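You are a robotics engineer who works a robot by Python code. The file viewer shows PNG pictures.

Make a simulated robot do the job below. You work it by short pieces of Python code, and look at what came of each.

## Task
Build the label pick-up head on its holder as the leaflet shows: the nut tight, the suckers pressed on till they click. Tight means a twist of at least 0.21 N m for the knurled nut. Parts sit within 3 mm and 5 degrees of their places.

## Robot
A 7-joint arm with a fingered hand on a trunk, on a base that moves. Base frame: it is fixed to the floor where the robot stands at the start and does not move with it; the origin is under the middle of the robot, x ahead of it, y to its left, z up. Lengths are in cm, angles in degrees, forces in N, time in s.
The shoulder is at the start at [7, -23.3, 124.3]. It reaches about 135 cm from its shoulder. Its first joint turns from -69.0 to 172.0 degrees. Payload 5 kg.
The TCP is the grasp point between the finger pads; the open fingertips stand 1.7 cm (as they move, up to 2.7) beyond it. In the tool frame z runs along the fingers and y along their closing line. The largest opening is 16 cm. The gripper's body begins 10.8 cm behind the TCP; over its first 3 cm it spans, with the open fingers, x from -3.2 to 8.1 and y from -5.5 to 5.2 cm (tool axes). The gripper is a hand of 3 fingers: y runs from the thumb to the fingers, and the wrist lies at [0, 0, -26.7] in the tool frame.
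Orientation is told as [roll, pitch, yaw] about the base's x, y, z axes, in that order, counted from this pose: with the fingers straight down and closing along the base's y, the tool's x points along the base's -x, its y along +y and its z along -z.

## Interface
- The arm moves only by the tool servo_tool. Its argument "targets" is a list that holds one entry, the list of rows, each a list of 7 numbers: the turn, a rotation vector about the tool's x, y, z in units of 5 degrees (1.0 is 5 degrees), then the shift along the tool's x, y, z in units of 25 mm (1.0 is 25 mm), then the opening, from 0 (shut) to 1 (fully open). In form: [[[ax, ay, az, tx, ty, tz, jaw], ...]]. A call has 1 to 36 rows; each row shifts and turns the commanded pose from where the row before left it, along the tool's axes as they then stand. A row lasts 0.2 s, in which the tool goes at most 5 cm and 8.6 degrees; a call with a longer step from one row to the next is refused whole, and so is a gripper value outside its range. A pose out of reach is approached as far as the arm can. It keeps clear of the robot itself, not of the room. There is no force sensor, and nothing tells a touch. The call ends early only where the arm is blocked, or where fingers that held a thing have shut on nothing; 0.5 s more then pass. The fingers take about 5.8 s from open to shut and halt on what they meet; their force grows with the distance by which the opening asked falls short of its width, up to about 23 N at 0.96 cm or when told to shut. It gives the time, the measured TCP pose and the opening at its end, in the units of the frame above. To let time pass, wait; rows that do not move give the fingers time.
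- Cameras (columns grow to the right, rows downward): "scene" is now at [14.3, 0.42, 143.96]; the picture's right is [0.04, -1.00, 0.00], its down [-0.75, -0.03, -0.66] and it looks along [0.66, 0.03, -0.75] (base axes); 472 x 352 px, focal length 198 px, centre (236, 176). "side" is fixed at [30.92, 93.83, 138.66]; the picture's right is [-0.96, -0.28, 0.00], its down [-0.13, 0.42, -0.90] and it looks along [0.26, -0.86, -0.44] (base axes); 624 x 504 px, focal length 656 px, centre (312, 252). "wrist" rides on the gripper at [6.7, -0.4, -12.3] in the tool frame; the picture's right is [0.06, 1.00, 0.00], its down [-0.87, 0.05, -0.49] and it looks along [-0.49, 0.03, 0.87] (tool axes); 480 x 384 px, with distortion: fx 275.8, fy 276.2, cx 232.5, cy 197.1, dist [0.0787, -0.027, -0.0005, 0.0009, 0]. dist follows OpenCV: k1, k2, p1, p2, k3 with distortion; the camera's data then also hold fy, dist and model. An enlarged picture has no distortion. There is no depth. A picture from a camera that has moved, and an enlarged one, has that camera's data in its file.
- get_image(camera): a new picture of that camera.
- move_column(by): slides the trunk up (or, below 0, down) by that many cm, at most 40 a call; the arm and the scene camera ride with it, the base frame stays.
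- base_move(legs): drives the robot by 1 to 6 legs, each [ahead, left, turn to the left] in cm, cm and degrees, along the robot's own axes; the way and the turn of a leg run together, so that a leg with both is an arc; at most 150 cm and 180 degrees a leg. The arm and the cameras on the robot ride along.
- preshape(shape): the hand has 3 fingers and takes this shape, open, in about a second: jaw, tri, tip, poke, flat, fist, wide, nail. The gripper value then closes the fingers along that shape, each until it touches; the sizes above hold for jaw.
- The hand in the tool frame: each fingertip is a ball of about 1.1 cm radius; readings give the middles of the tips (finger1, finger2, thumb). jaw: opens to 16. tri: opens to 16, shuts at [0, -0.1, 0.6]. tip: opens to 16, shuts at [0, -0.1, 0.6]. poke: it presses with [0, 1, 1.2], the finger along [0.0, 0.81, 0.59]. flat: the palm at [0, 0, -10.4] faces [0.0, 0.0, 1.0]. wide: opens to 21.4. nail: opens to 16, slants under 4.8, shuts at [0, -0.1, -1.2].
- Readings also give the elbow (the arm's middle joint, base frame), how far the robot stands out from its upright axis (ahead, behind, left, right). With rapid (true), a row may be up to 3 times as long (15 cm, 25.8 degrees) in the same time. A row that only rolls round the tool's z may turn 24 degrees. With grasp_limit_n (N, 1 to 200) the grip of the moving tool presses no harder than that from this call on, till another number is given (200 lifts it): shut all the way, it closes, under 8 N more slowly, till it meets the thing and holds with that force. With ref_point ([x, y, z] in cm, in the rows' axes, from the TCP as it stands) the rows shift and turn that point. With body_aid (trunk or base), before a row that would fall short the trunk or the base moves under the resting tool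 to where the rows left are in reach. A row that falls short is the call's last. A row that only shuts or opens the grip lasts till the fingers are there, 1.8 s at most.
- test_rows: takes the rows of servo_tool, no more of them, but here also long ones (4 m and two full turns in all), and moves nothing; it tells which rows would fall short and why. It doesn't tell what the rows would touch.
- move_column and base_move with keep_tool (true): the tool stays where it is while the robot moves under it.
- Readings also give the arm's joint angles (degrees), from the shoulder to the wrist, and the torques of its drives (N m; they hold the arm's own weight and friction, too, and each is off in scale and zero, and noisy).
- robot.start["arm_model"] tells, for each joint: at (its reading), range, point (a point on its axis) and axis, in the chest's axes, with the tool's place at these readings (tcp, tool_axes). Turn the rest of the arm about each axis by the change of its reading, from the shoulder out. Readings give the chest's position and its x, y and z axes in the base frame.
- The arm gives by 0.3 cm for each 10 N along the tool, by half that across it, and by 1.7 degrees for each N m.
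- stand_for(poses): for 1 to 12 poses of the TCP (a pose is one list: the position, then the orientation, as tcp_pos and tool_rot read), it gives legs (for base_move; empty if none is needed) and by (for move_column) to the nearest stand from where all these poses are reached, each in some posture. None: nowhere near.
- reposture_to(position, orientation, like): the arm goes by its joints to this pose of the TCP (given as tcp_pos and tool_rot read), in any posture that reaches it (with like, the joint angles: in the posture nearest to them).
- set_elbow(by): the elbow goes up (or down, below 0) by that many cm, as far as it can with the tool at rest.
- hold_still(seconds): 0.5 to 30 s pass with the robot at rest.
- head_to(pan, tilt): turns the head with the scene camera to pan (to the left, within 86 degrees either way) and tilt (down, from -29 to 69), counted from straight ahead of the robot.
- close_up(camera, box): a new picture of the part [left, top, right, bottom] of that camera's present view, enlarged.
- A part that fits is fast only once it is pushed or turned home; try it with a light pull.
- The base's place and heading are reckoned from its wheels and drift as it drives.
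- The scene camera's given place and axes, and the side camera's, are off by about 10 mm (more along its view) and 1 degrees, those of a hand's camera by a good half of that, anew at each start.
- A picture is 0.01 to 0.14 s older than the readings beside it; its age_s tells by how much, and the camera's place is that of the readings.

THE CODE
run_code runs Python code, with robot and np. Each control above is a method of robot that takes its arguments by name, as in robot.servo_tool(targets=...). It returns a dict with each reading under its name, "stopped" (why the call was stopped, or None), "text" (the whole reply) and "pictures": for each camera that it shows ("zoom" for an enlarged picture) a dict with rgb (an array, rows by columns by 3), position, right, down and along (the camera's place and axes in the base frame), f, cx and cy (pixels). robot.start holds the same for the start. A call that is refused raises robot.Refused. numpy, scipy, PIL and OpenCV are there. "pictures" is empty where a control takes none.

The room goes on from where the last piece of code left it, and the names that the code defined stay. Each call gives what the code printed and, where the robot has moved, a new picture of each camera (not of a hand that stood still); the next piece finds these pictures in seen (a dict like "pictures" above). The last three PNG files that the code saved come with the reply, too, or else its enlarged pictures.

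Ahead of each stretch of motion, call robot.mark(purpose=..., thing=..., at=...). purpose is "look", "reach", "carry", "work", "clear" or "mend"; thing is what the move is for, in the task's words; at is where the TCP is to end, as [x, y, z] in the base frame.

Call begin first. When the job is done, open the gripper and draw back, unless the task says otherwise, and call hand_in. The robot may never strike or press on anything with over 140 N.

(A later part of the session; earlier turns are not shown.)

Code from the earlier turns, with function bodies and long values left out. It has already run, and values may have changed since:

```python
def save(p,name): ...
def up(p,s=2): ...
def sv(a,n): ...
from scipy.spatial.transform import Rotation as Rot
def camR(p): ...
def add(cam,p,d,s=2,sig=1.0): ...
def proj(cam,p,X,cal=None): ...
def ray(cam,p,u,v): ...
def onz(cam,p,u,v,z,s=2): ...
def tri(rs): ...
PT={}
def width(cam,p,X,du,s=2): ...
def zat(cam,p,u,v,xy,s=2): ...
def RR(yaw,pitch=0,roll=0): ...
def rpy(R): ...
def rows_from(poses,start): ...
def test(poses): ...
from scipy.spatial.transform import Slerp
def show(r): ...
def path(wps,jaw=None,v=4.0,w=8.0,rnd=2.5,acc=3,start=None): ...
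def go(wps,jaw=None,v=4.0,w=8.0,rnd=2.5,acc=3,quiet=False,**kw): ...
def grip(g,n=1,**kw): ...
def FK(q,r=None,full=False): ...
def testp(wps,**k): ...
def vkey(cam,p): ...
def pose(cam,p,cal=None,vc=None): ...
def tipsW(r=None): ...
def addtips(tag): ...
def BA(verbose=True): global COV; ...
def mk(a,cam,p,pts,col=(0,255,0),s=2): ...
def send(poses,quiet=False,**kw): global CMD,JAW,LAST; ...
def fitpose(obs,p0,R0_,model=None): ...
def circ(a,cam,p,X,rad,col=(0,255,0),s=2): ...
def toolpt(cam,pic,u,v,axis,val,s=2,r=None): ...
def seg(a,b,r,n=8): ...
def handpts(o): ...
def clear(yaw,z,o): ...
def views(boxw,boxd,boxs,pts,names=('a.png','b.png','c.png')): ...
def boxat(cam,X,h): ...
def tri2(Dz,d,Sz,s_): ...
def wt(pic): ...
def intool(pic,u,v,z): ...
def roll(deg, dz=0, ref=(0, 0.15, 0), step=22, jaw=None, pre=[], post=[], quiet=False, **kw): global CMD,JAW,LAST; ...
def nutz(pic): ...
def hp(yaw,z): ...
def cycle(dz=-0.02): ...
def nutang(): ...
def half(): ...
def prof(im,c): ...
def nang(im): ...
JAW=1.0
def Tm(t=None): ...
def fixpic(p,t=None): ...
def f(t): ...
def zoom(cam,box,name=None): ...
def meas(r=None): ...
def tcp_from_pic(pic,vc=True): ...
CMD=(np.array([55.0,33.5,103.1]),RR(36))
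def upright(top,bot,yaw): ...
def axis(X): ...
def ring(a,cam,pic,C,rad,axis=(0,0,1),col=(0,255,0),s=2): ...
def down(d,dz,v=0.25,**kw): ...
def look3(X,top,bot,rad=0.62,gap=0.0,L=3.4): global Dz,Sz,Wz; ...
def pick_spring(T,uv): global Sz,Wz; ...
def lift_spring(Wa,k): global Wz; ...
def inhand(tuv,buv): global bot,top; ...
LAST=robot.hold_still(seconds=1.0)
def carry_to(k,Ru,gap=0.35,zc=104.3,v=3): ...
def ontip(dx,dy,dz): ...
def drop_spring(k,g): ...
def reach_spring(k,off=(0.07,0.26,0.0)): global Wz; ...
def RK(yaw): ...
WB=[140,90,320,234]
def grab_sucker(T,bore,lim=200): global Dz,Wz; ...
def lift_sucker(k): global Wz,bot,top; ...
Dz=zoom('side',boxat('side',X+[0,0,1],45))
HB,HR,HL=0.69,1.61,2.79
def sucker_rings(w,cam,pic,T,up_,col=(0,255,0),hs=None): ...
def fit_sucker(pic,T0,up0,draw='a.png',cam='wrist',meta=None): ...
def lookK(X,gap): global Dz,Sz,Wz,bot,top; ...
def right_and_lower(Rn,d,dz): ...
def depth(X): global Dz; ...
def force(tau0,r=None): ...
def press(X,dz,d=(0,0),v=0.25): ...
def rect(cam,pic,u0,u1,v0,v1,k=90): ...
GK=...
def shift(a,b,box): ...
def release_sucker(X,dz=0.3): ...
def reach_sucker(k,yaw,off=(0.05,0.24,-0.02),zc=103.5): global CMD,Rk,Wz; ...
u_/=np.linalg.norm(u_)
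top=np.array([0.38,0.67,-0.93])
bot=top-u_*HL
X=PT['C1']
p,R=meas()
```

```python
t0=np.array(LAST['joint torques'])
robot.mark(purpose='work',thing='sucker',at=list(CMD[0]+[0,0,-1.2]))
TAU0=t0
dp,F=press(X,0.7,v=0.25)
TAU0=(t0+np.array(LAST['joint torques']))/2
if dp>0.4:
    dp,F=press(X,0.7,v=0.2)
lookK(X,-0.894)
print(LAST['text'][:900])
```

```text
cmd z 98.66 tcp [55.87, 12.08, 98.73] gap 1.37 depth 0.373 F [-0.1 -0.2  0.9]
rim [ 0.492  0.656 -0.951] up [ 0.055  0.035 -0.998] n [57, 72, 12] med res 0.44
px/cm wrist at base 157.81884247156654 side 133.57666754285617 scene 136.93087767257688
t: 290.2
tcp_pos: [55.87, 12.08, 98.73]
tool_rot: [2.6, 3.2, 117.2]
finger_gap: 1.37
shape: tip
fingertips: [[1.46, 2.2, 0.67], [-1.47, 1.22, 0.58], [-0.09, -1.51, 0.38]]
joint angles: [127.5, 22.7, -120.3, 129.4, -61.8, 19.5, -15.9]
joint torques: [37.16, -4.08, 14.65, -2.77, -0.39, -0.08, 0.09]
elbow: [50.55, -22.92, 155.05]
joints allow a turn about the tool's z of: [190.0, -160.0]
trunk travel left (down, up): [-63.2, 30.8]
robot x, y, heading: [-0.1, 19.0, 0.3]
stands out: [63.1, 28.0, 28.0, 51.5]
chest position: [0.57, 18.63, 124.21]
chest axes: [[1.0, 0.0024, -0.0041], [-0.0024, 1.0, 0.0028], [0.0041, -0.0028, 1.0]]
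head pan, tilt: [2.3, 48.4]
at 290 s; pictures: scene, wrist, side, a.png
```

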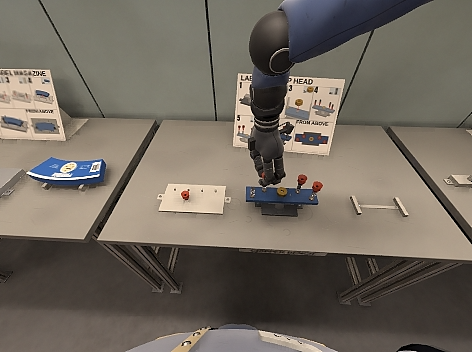

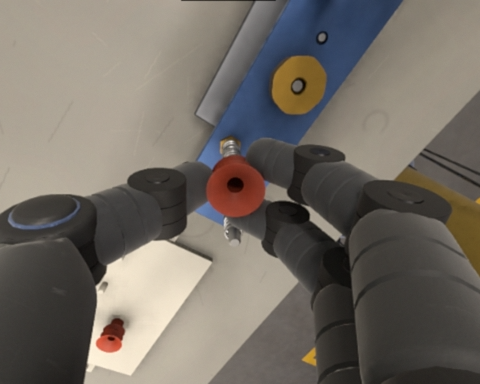

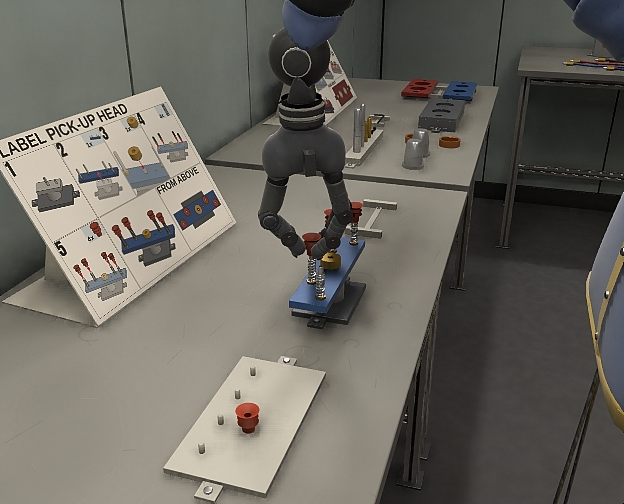

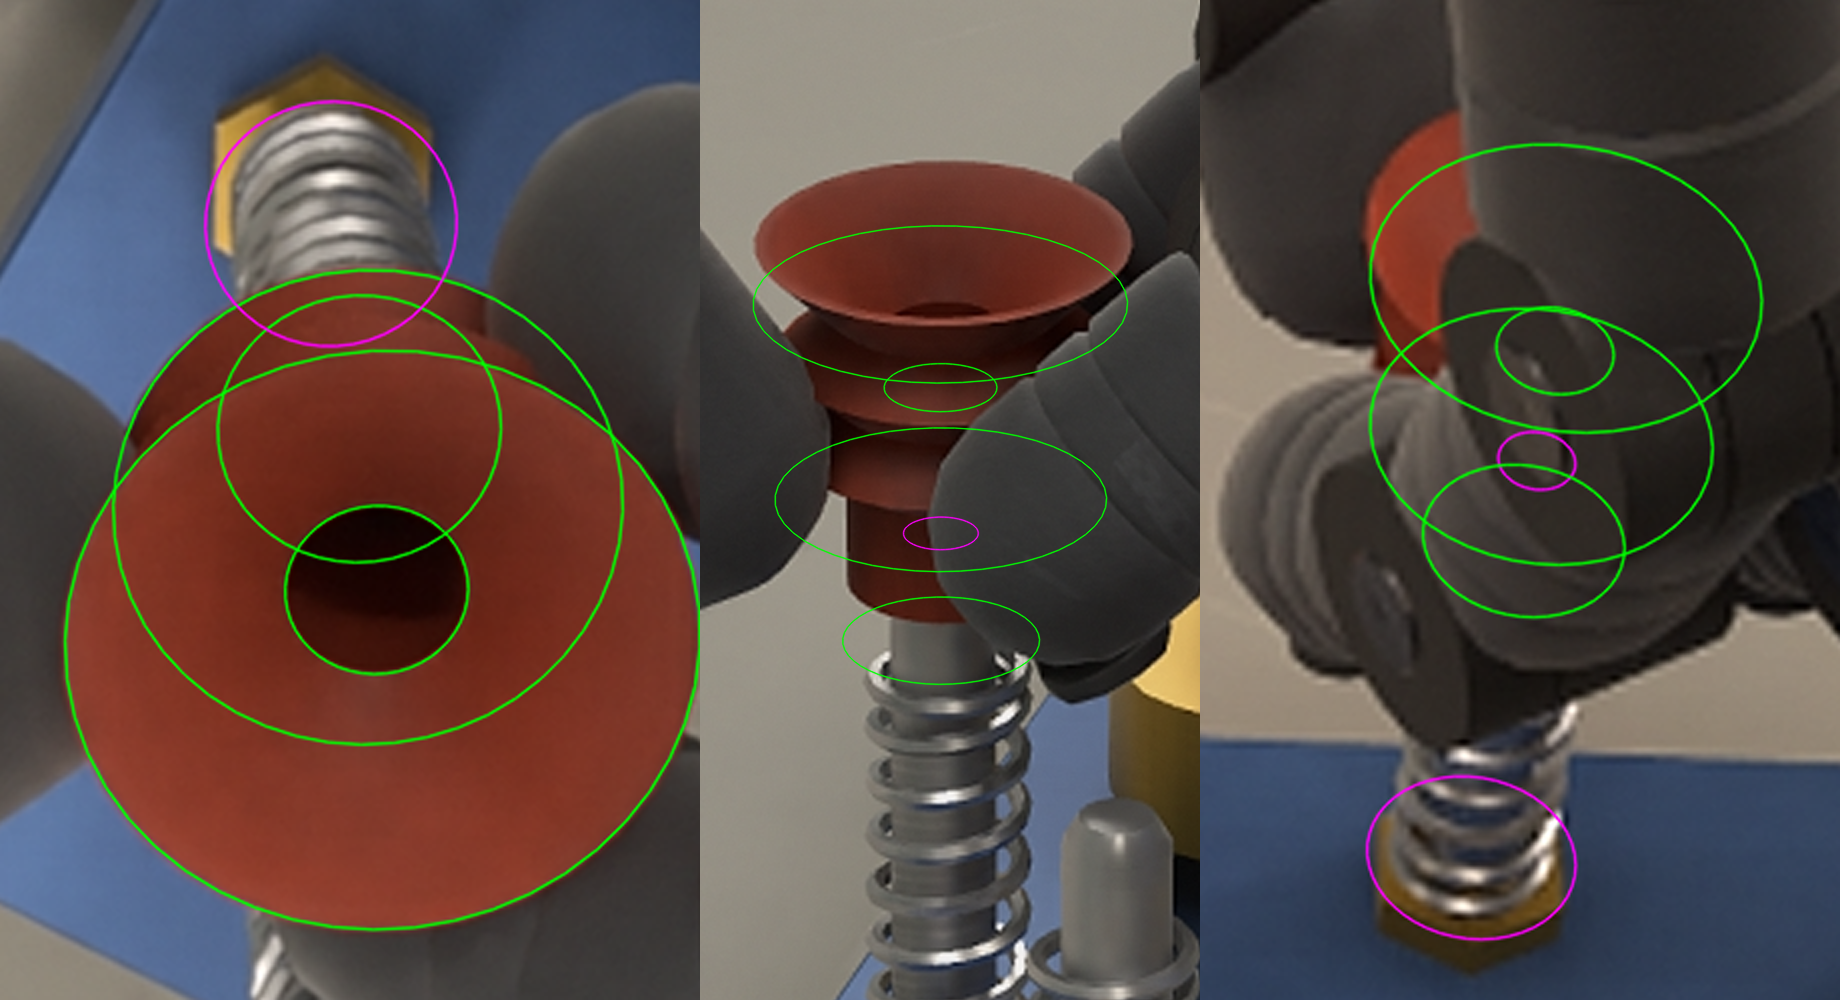

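```python
dp,F=press(X,0.8,d=(0.02,-0.02),v=0.2)
lookK(X,-0.894)
print(LAST['fingertips'])
```

```text
cmd z 97.86 tcp [56.01, 12.14, 98.12] gap 1.31 depth 0.921 F [-0.1  3.9  6.4]
rim [ 0.517  0.681 -1.002] up [ 0.075  0.039 -0.996] n [59, 72, 12] med res 0.27
px/cm wrist at base 158.14724868180872 side 133.57666754285617 scene 136.77981643840292
[[1.46, 2.2, 0.67], [-1.47, 1.22, 0.58], [-0.09, -1.51, 0.38]]
at 292 s; pictures: scene, wrist, side, a.png
```

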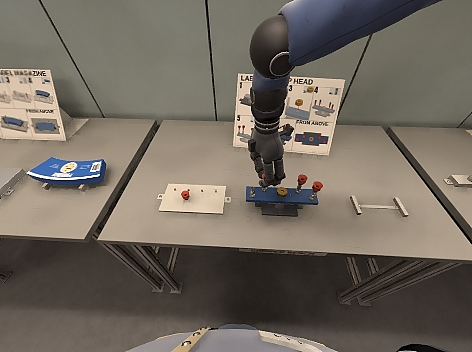

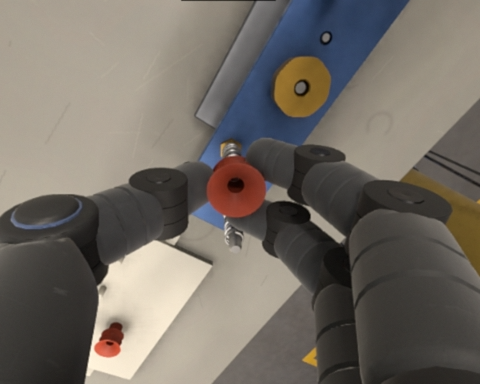

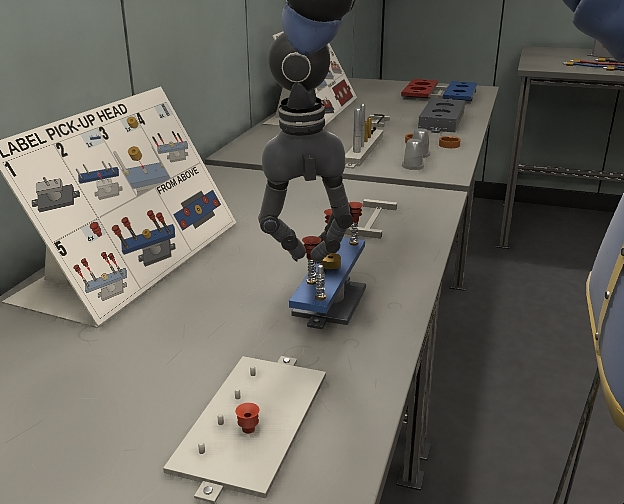

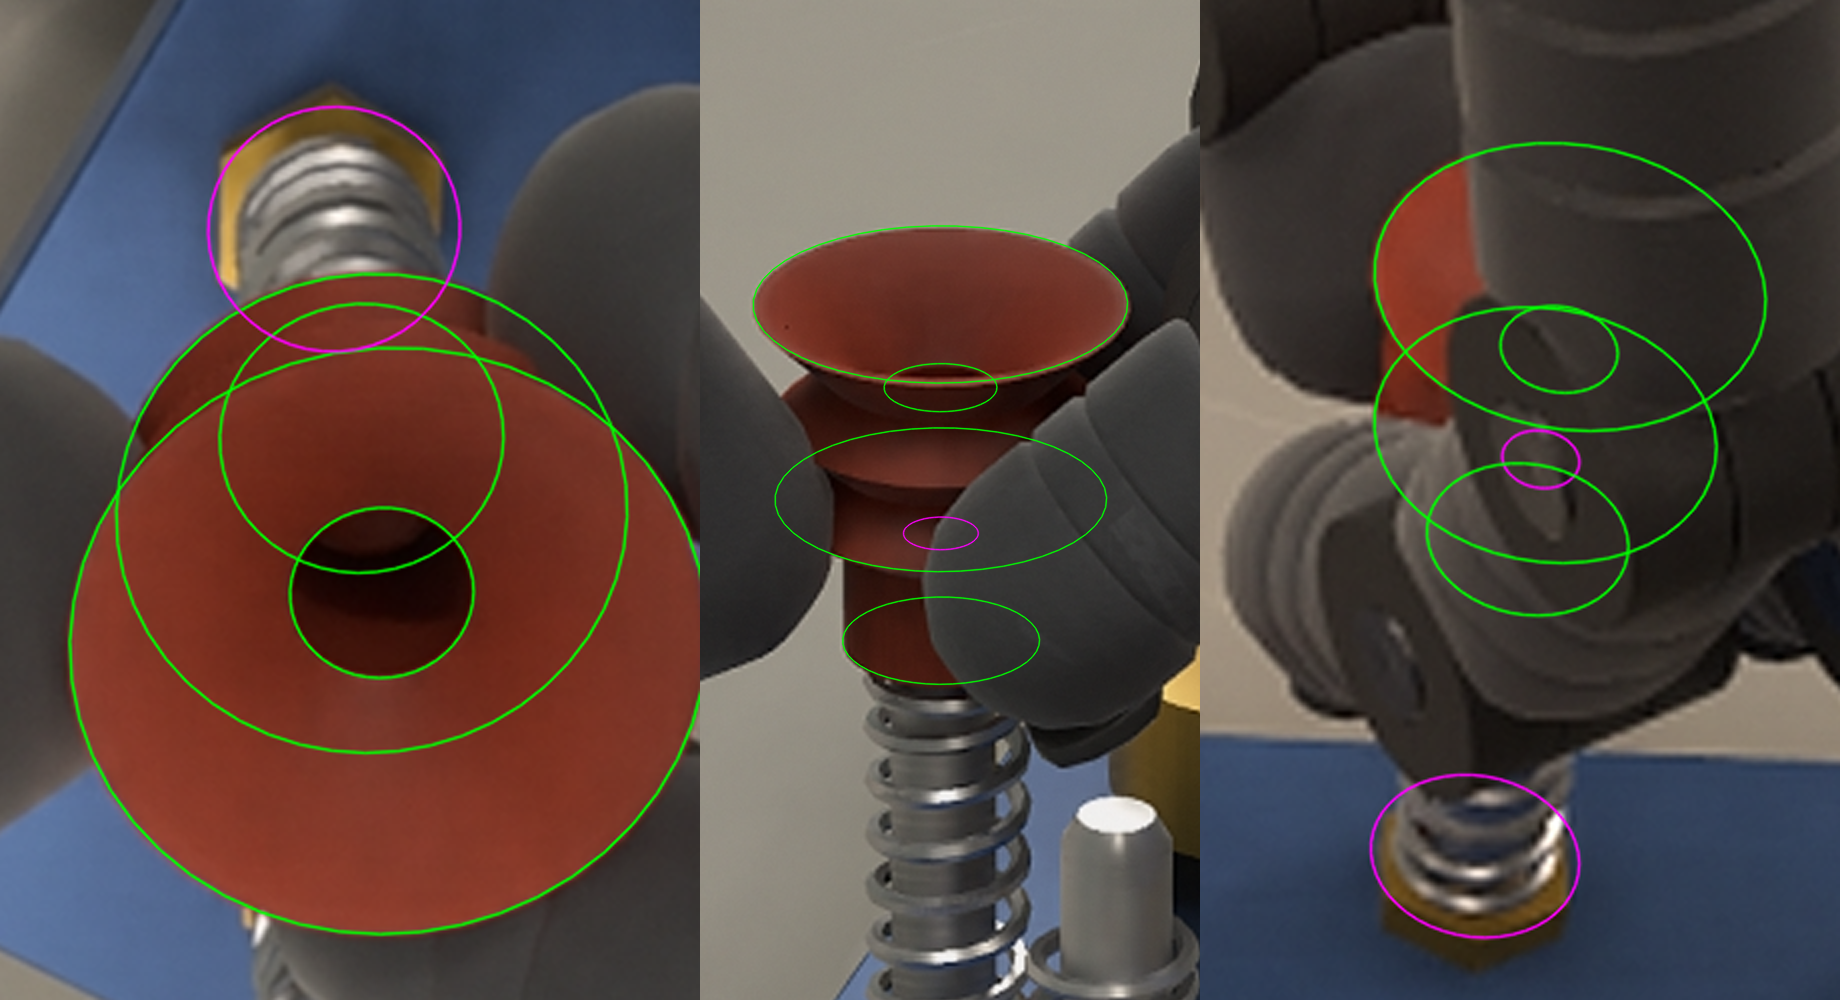

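```python
dp,F=press(X,0.58,v=0.2)
dp,F=press(X,-1.02,v=0.25)
Wz=zoom('wrist',WB);top,bot=fit_sucker(Wz,top,(top-bot)/HL,draw=None)
print(LAST['joint torques'],TAU0,LAST['fingertips'])
```

```text
cmd z 97.28 tcp [55.95, 12.29, 98.06] gap 1.64 depth 0.921 F [ 0.4  0.7 20.4]
cmd z 98.3 tcp [55.95, 12.2, 98.12] gap 1.57 depth 0.92 F [-0.6  2.1  0.9]
rim [ 0.546  0.698 -1.058] up [ 0.081  0.044 -0.996] n [58, 72, 12] med res 0.41
[37.5, -4.06, 13.11, -2.49, -1.13, -0.13, 0.13] [37.61  -4.705 14.655 -2.6   -0.455 -0.1    0.12 ] [[1.52, 2.14, 0.69], [-1.52, 1.11, 0.34], [0.0, -1.45, 0.32]]
at 294 s; pictures: scene, wrist, side, 571_zoom.png, 574_zoom.png, 575_zoom.png
```

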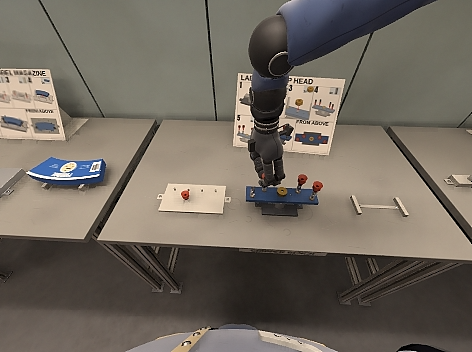

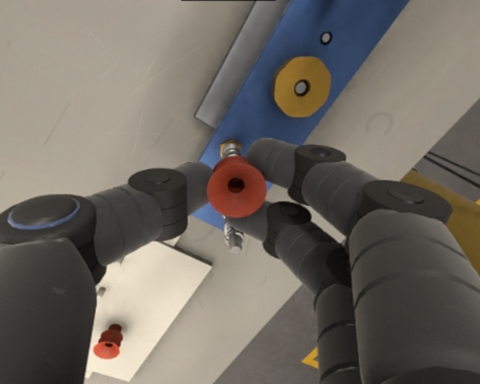

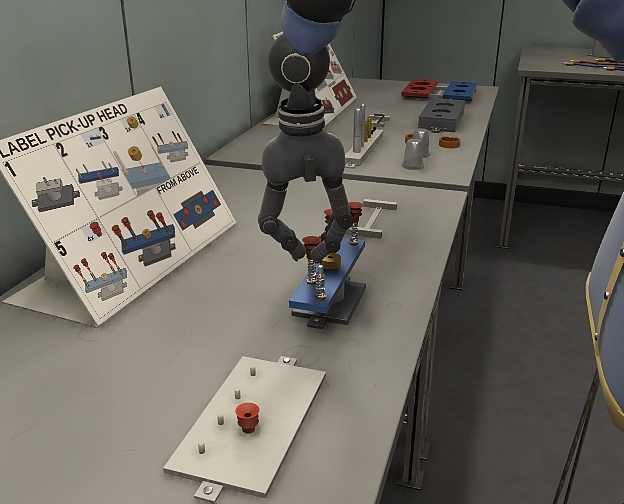

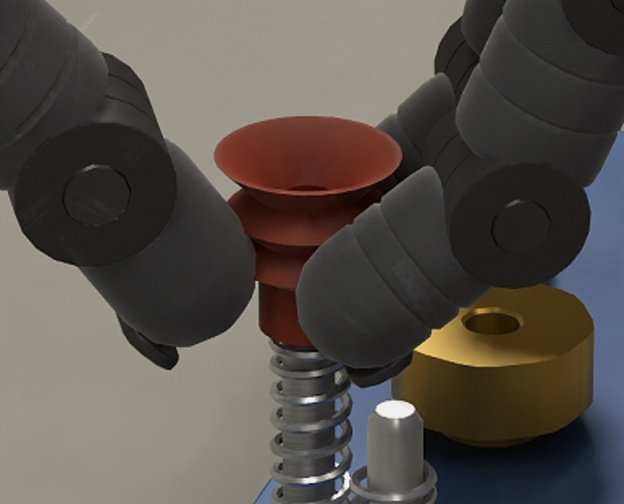

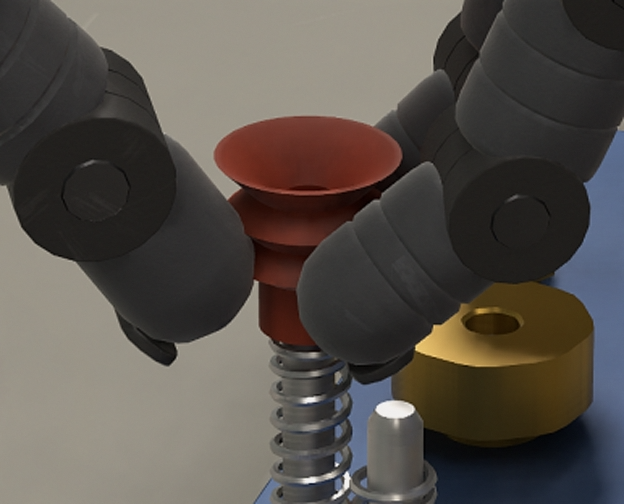

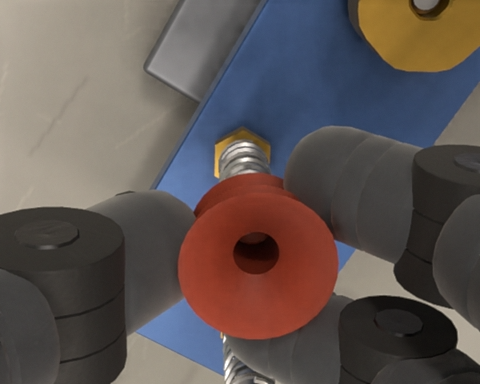

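```python
D0=Dz;W0=Wz
dp,F=press(X,-0.13,v=0.1)
Wz=zoom('wrist',WB);top,bot=fit_sucker(Wz,top,(top-bot)/HL,draw=None)
print(LAST['joint torques'],TAU0)
print('hand shift px',shift(D0,Dz,(450,0,620,120)),'sucker in wrist',shift(W0,Wz,(170,200,330,345)))
```

```text
cmd z 98.43 tcp [55.95, 12.28, 98.14] gap 1.39 depth 0.92 F [-1.7  1.5 -6.2]
rim [ 0.545  0.685 -0.978] up [ 0.08   0.044 -0.996] n [58, 72, 12] med res 0.27
[41.28, -3.54, 15.7, -4.05, -1.17, -0.45, 0.17] [37.61  -4.705 14.655 -2.6   -0.455 -0.1    0.12 ]
hand shift px [-2.   -3.32] sucker in wrist [-0.53 -1.91]
at 295 s; pictures: scene, wrist, side, 579_zoom.png, 580_zoom.png
```

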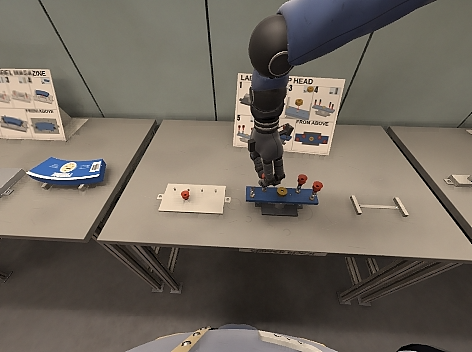

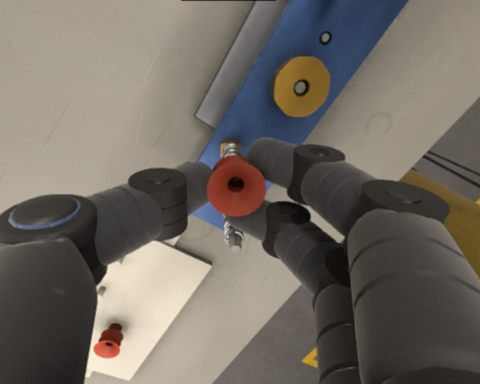

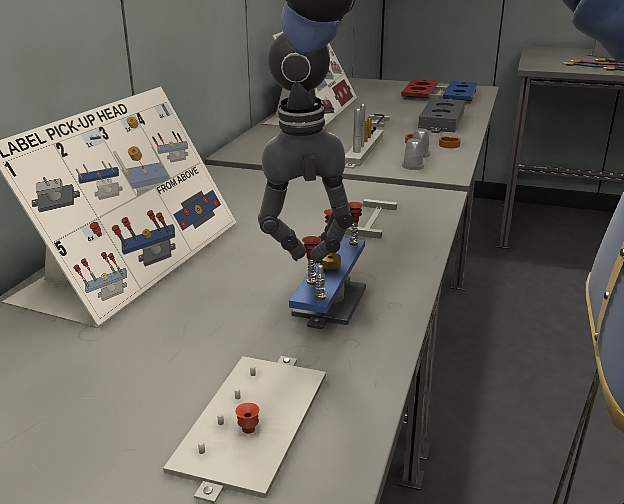

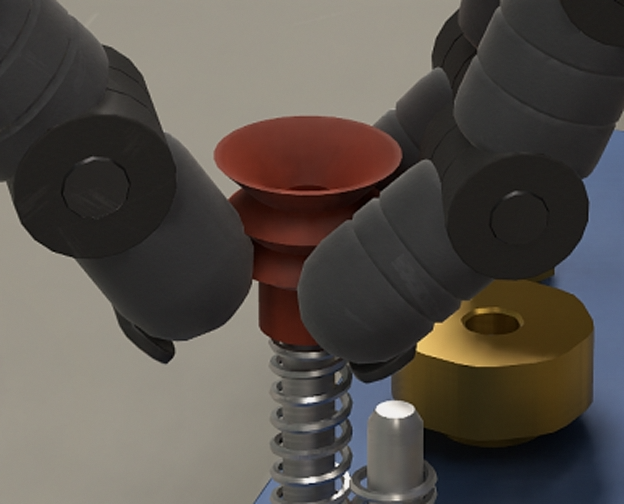

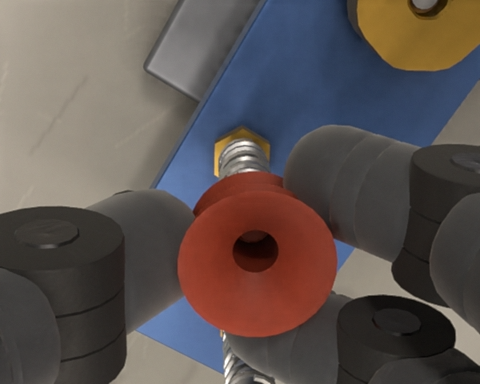

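```python
release_sucker(X,0.28)
def reach_sucker(k,yaw,off=(0.05,0.24,-0.02),zc=103.5):
    global Wz,Rk,CMD
    Rk=RK(yaw);X=PT[k];g=X-[0,0,1.2]-Rk@GK-np.array(off);p0,R=CMD
    sl=Slerp([0,1],Rot.from_matrix([R,Rk]))
    sh=R@np.array([top[0]-0.2,top[1]-0.17,0]);sh[2]=0
    pre=[(p0+sh*0.6+[0,0,0.1],R,JAW),(p0+sh+[0,0,0.6],R,JAW)]
    p=pre[-1][0];CMD=(p,R)
    robot.mark(purpose='reach',thing='sucker',at=list(g))
    a=path([(np.r_[p[:2],zc],sl(0.02).as_matrix()),([p[0]*0.4+g[0]*0.6,max(23,(p[1]+g[1])/2),zc-0.5],sl(0.55).as_matrix()),(g+[0,0,8],sl(0.95).as_matrix()),(g+[0,0,3.9],Rk)],jaw=JAW,v=3.5,rnd=2.0)
    CMD=(p0,R)
    r=send(pre+a+[(g+[0,0,h],Rk,JAW) for h in (3.55,3.4)])
    Wz=zoom('wrist',WB);w=up(Wz);up_=Rk.T@[0,0,1.];T=GK+up_*(1.2-3.4)
    sucker_rings(w,'wrist',wt(Wz),T,up_);sv(w,'a.png');print('expected rim px',2*proj('wrist',wt(Wz),T),'bore',2*proj('wrist',wt(Wz),T-up_*0.73))
    return T
if LAST['finger_gap']>3.1 and not LAST['stopped']:
    T=reach_sucker('K2',55,off=(-0.02,0.22,-0.02),zc=103)
    print(depth(PT['C1']))
```

```text
t 296.9 tcp [55.96, 12.42, 97.97] [2.6, 3.3, 117.4] gap 3.4 stopped None
 tips [[1.47, 2.8, 0.66], [-1.44, 2.84, 0.6], [0.03, -2.8, 0.51]]
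 q [127.1, 22.4, -120.8, 129.3, -61.4, 18.8, -15.8] tau [37.94, -4.69, 14.62, -2.3, -0.51, -0.11, 0.12] chest [0.5, 18.72, 124.14]
 cmd [55.955 12.398 98.148] [  2.7   3.2 117. ]
depth after 0.9201820798554121
t 300.9 tcp [55.7, 38.36, 92.27] [1.7, 0.0, 55.3] gap 3.37 stopped None
 tips [[1.52, 2.68, 0.54], [-1.52, 2.74, 0.61], [0.03, -2.8, 0.51]]
 q [114.9, 0.5, -111.0, 112.2, -60.4, 16.3, 56.3] tau [42.88, 4.35, 17.47, -2.47, -0.24, -0.2, 0.09] chest [0.64, 19.01, 124.15]
 cmd [55.702 38.581 92.362] [ 2.  0. 55.]
expected rim px [481.744 413.422] bore [480.264 388.437]
0.9152180420046727
at 301 s; pictures: scene, wrist, side, a.png
```

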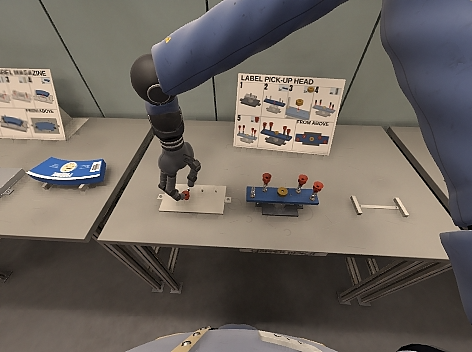

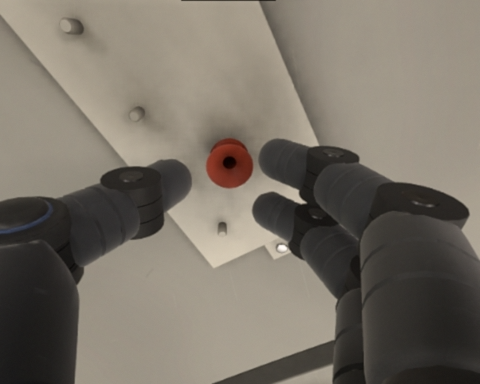

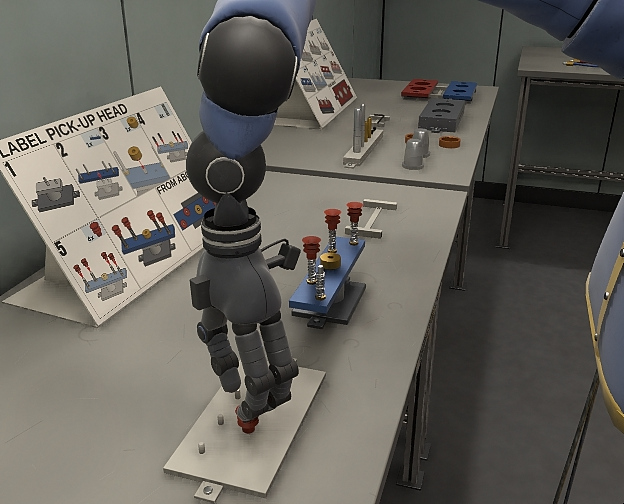

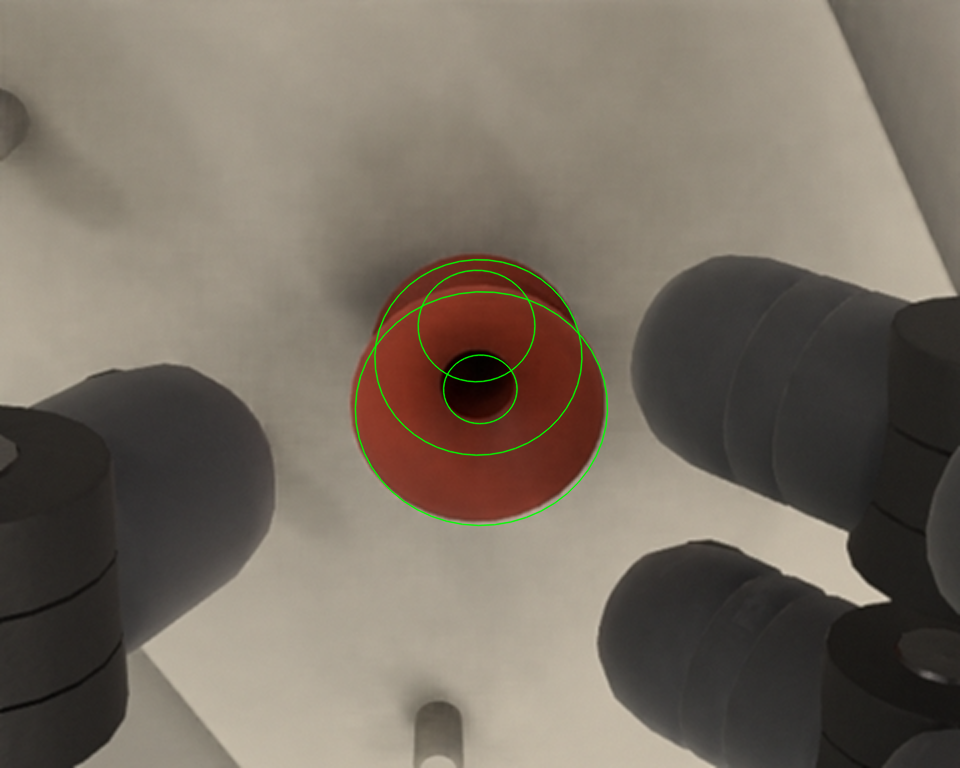

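```python
grab_sucker(T,(478.5,385.5))
import shutil;shutil.copy('a.png','b.png')
if 1.25<LAST['finger_gap']<1.9: lift_sucker('D1')
```

```text
corr [-0.001 -0.035  0.   ]
t 304.1 tcp [55.7, 38.17, 88.8] [1.7, 0.0, 55.3] gap 1.65 stopped None
 tips [[1.54, 1.94, 0.58], [-1.52, 1.65, 0.47], [0.04, -1.6, 0.31]]
 q [112.2, 0.0, -112.6, 112.0, -59.8, 13.3, 56.0] tau [42.61, 3.89, 17.48, -1.36, -0.14, -0.08, 0.12] chest [0.65, 19.01, 124.16]
 cmd [55.7   38.546 88.962] [ 2.  0. 55.]
t 305.7 tcp [55.77, 38.29, 91.33] [1.7, 0.0, 55.3] gap 1.56 stopped None
 tips [[1.54, 1.94, 0.58], [-1.61, 1.42, 0.51], [0.04, -1.6, 0.31]]
 q [114.1, 0.4, -111.4, 112.3, -60.2, 15.4, 56.2] tau [42.38, 3.57, 17.48, -2.06, -0.3, -0.02, 0.14] chest [0.57, 19.02, 124.18]
 cmd [55.7   38.546 91.562] [ 2.  0. 55.]
rim [ 0.301  0.587 -0.933] up [ 0.113  0.025 -0.993] n [60, 70, 11] med res 0.47
[ 1.431  6.487 89.081]
at 306 s; pictures: scene, wrist, side, b.png, a.png
```

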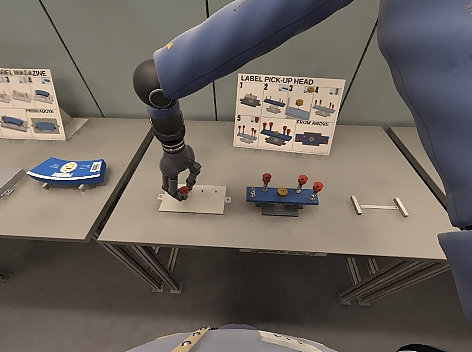

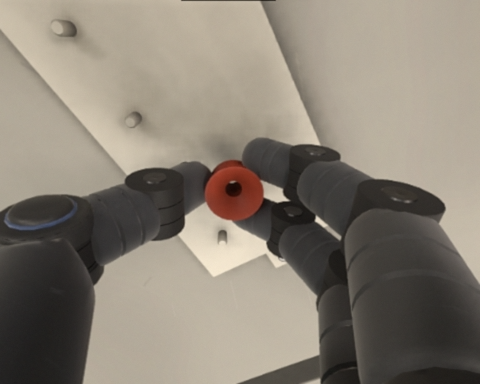

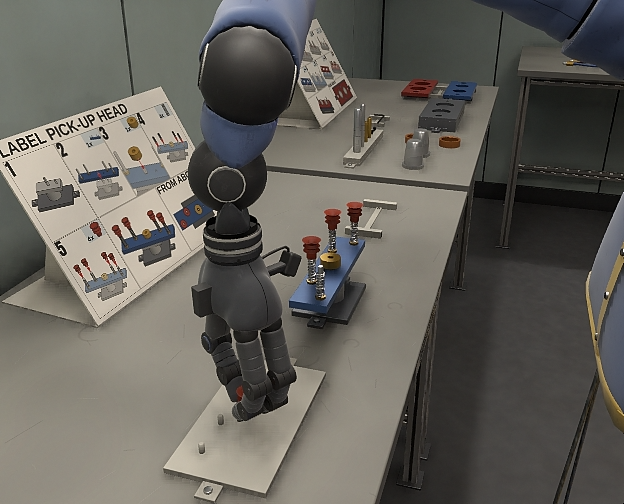

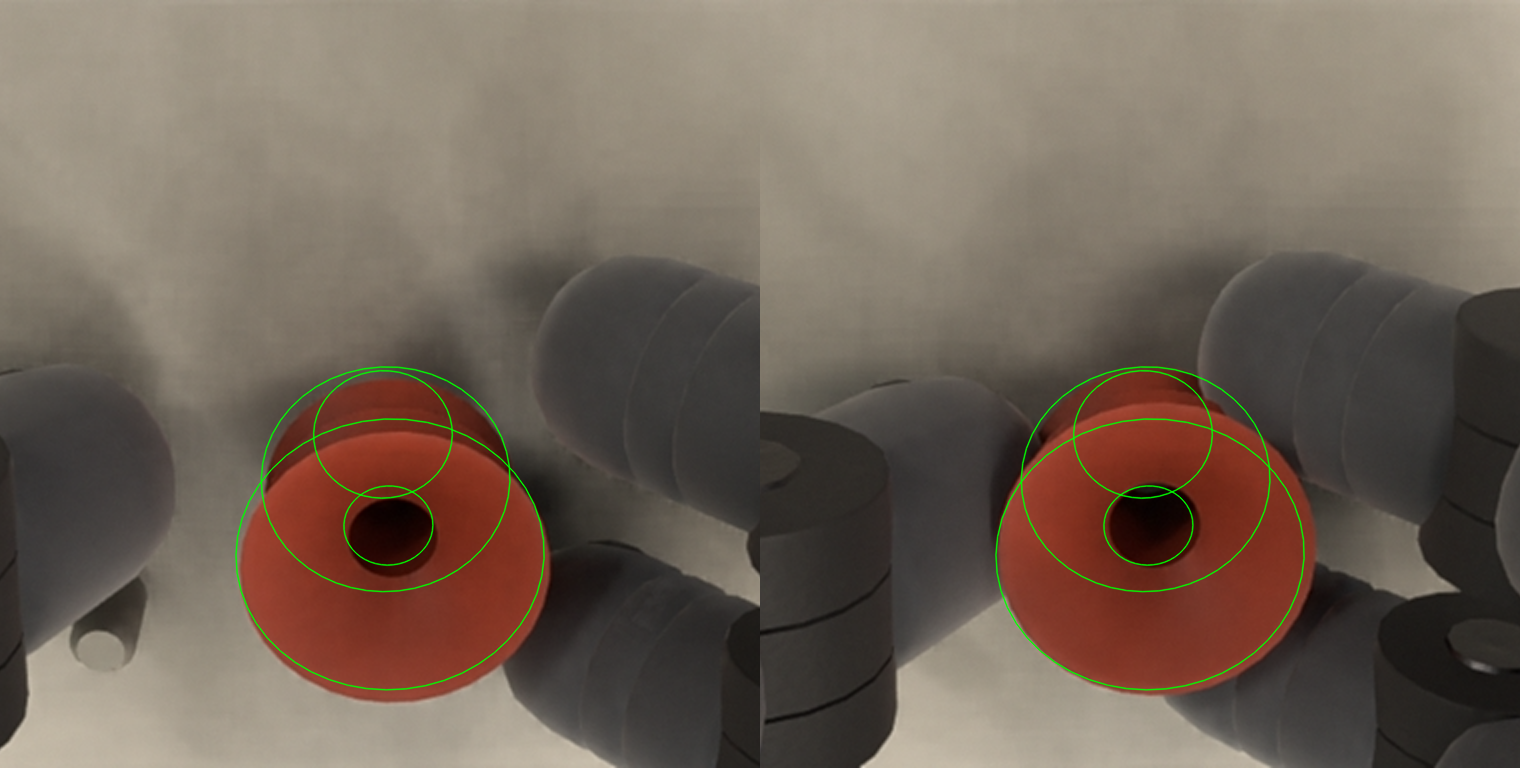

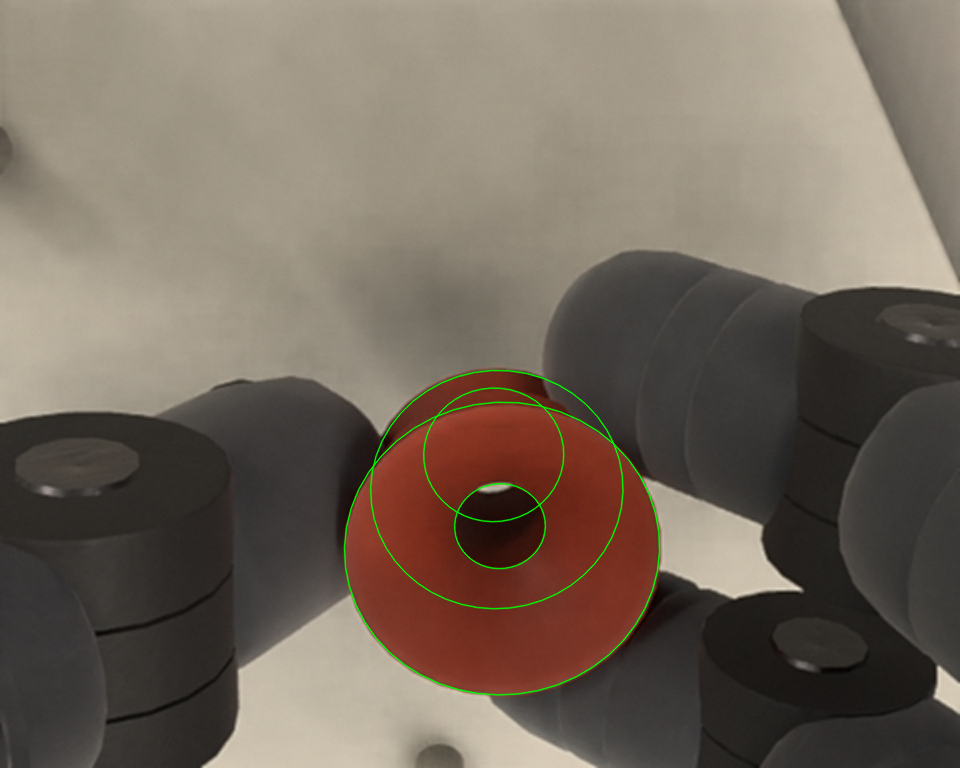

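```python
OFF=np.array([0.08,0.30,-0.03])
u_=np.array([0.05,0.032,-0.998]);u_/=np.linalg.norm(u_);top=np.array([0.34,0.57,-0.93]);bot=top-u_*HL
X=PT['D1']
r=carry_to('D1',upright(top,bot,104),gap=0.6,zc=102.7)
lookK(X,0.6)
print(top,bot,(top-bot)/HL, rpy(upright(top,bot,104)))
p,R=meas();print(p+R@bot-X)
```

```text
t 309.4 tcp [53.46, 15.98, 99.49] [2.0, 3.0, 104.1] gap 1.6 stopped None
 tips [[1.47, 1.81, 0.58], [-1.47, 1.48, 0.49], [0.02, -1.65, 0.39]]
 q [127.2, 19.8, -116.9, 130.4, -61.2, 20.5, 2.5] tau [38.39, -2.94, 14.6, -2.71, -0.44, -0.05, 0.19] chest [0.61, 18.89, 124.21]
 cmd [53.362 16.273 99.761] [  1.837   2.867 104.046]
rim [ 0.34   0.514 -0.979] up [ 0.071  0.036 -0.997] n [59, 72, 11] med res 0.3
px/cm wrist at base 146.8974897401553 side 139.64974395541114 scene 139.63818316396774
[ 0.34   0.514 -0.979] [0.14  0.414 1.802] [ 0.071  0.036 -0.997] [  2.052   4.1   104.073]
[-0.024 -0.105  0.408]
at 309 s; pictures: scene, wrist, side, a.png
```

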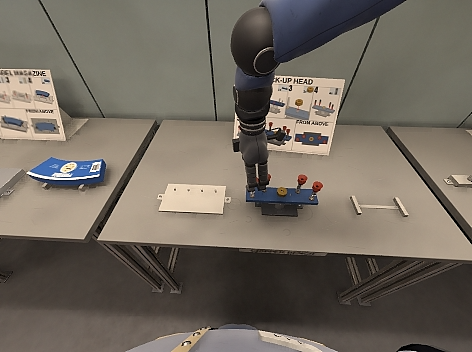

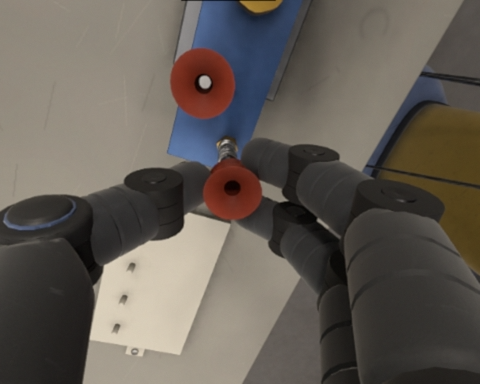

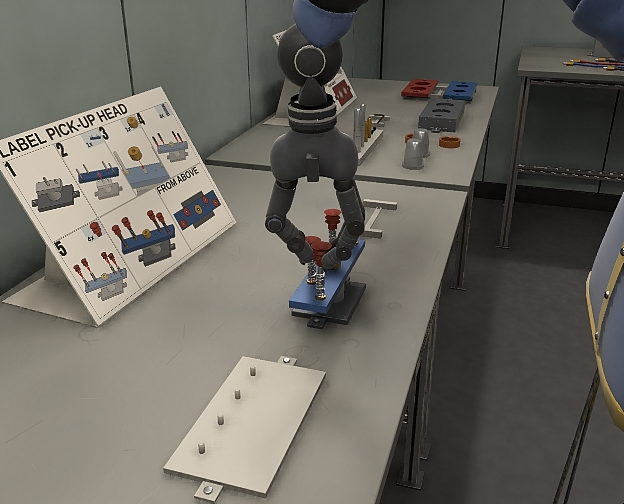

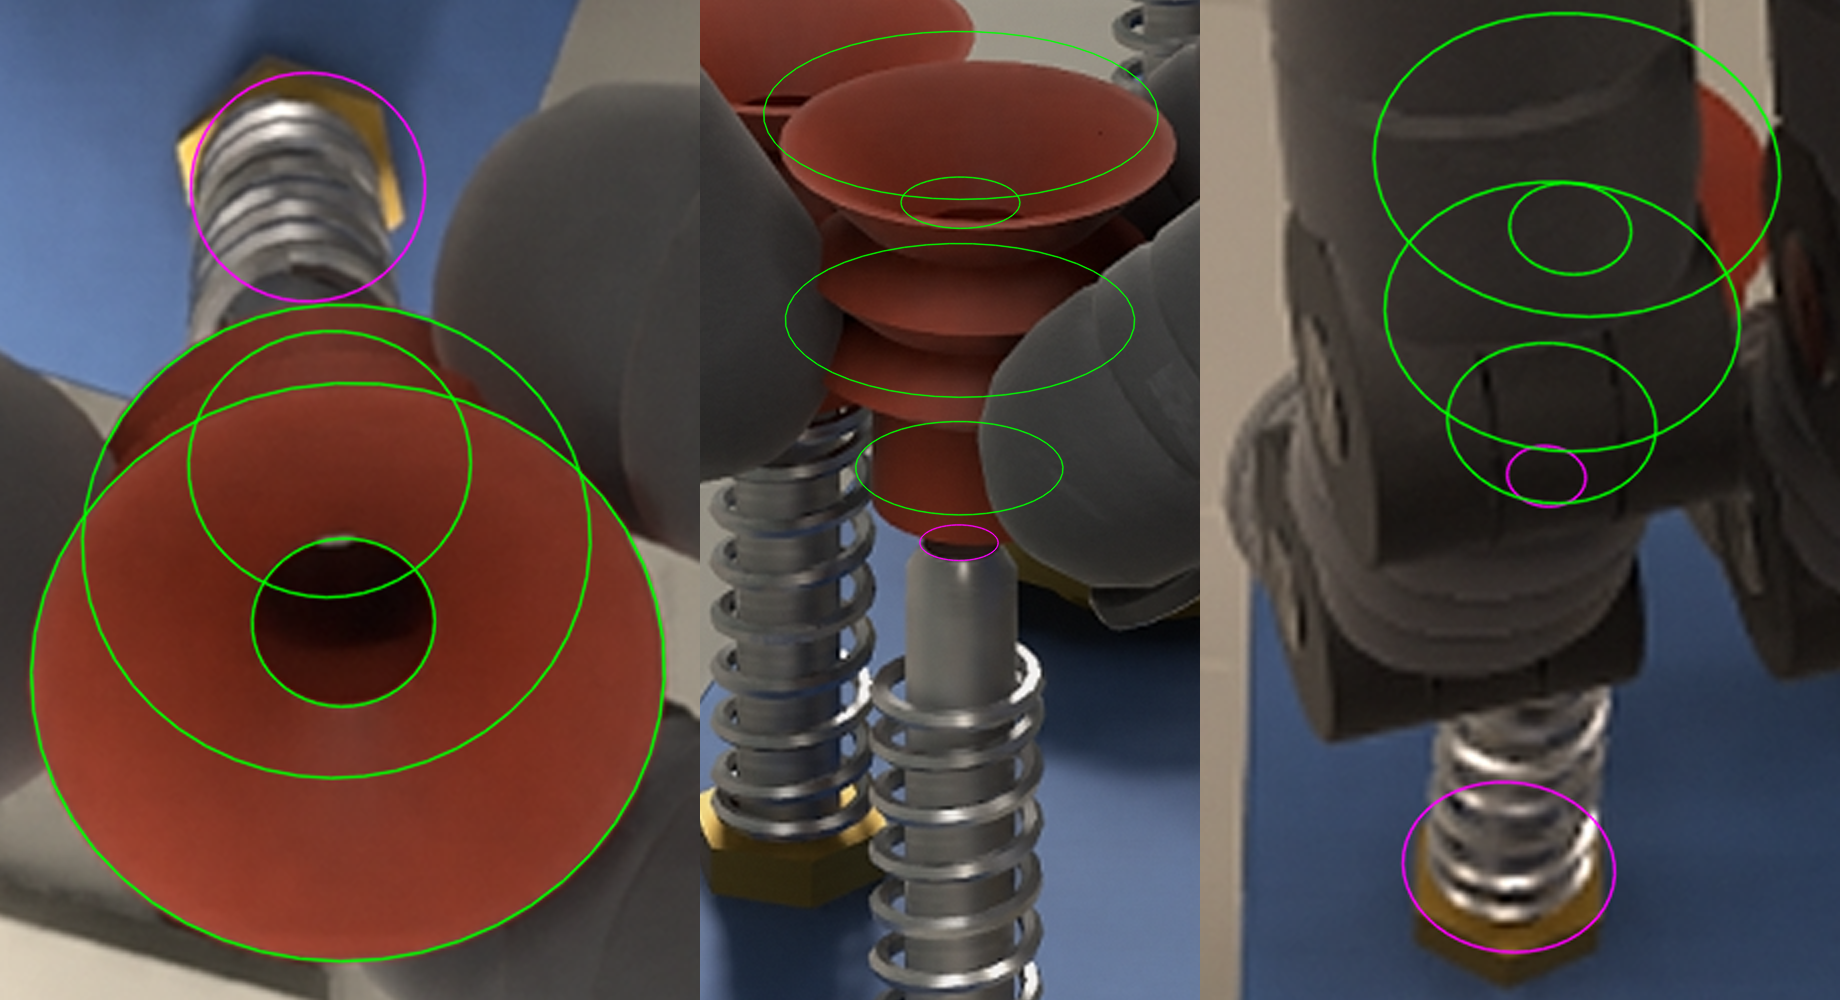

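```python
def depth(X,du=None):
    global Dz
    if du is None: du=30 if X[1]>14 else 0
    Dz=zoom('side',boxat('side',X+[0,0,0.3],32));im=np.asarray(Dz['rgb']).astype(float);red=(im[...,0]-im[...,1])/(im.sum(2)+20)
    u=int(proj('side',Dz,X+[0,0,2])[0])+du;col=red[:,u-6:u+7].mean(1)
    j=np.argmax(col>0.12);v=j-1+(0.12-col[j-1])/(col[j]-col[j-1])+0.5
    hs=np.linspace(-3,1,41);th=np.linspace(0,2*np.pi,720);vs=[]
    for h in hs:
        q=proj('side',Dz,X+np.c_[1.39*np.cos(th),1.39*np.sin(th),np.full(720,h+HL)]);vs.append(q[np.abs(q[:,0]-u-0.5)<1.5,1].min())
    return -np.interp(-v,-np.array(vs),hs)
print(depth(X))
t0=np.array(LAST['joint torques'])
ontip(0.09,0.0,-0.6)
print(depth(X),force(t0))
lookK(X,-0.2)
```

```text
-0.3742866230498886
t 310.7 tcp [53.65, 16.04, 99.05] [1.9, 3.0, 104.1] gap 1.6 stopped None
 tips [[1.47, 1.81, 0.58], [-1.47, 1.48, 0.49], [0.02, -1.65, 0.39]]
 q [126.7, 19.7, -117.1, 130.3, -61.1, 19.9, 2.5] tau [37.88, -3.08, 14.49, -2.2, -0.39, -0.12, 0.12] chest [0.61, 18.9, 124.21]
 cmd [53.452 16.273 99.161] [  1.837   2.867 104.046]
0.20959345275649455 [ 0.074 -0.119  1.065]
rim [ 0.335  0.514 -0.967] up [ 0.071  0.035 -0.997] n [59, 72, 11] med res 0.46
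px/cm wrist at base 152.19472828073717 side 139.64974395541114 scene 139.63938362911955
at 311 s; pictures: scene, wrist, side, a.png
```

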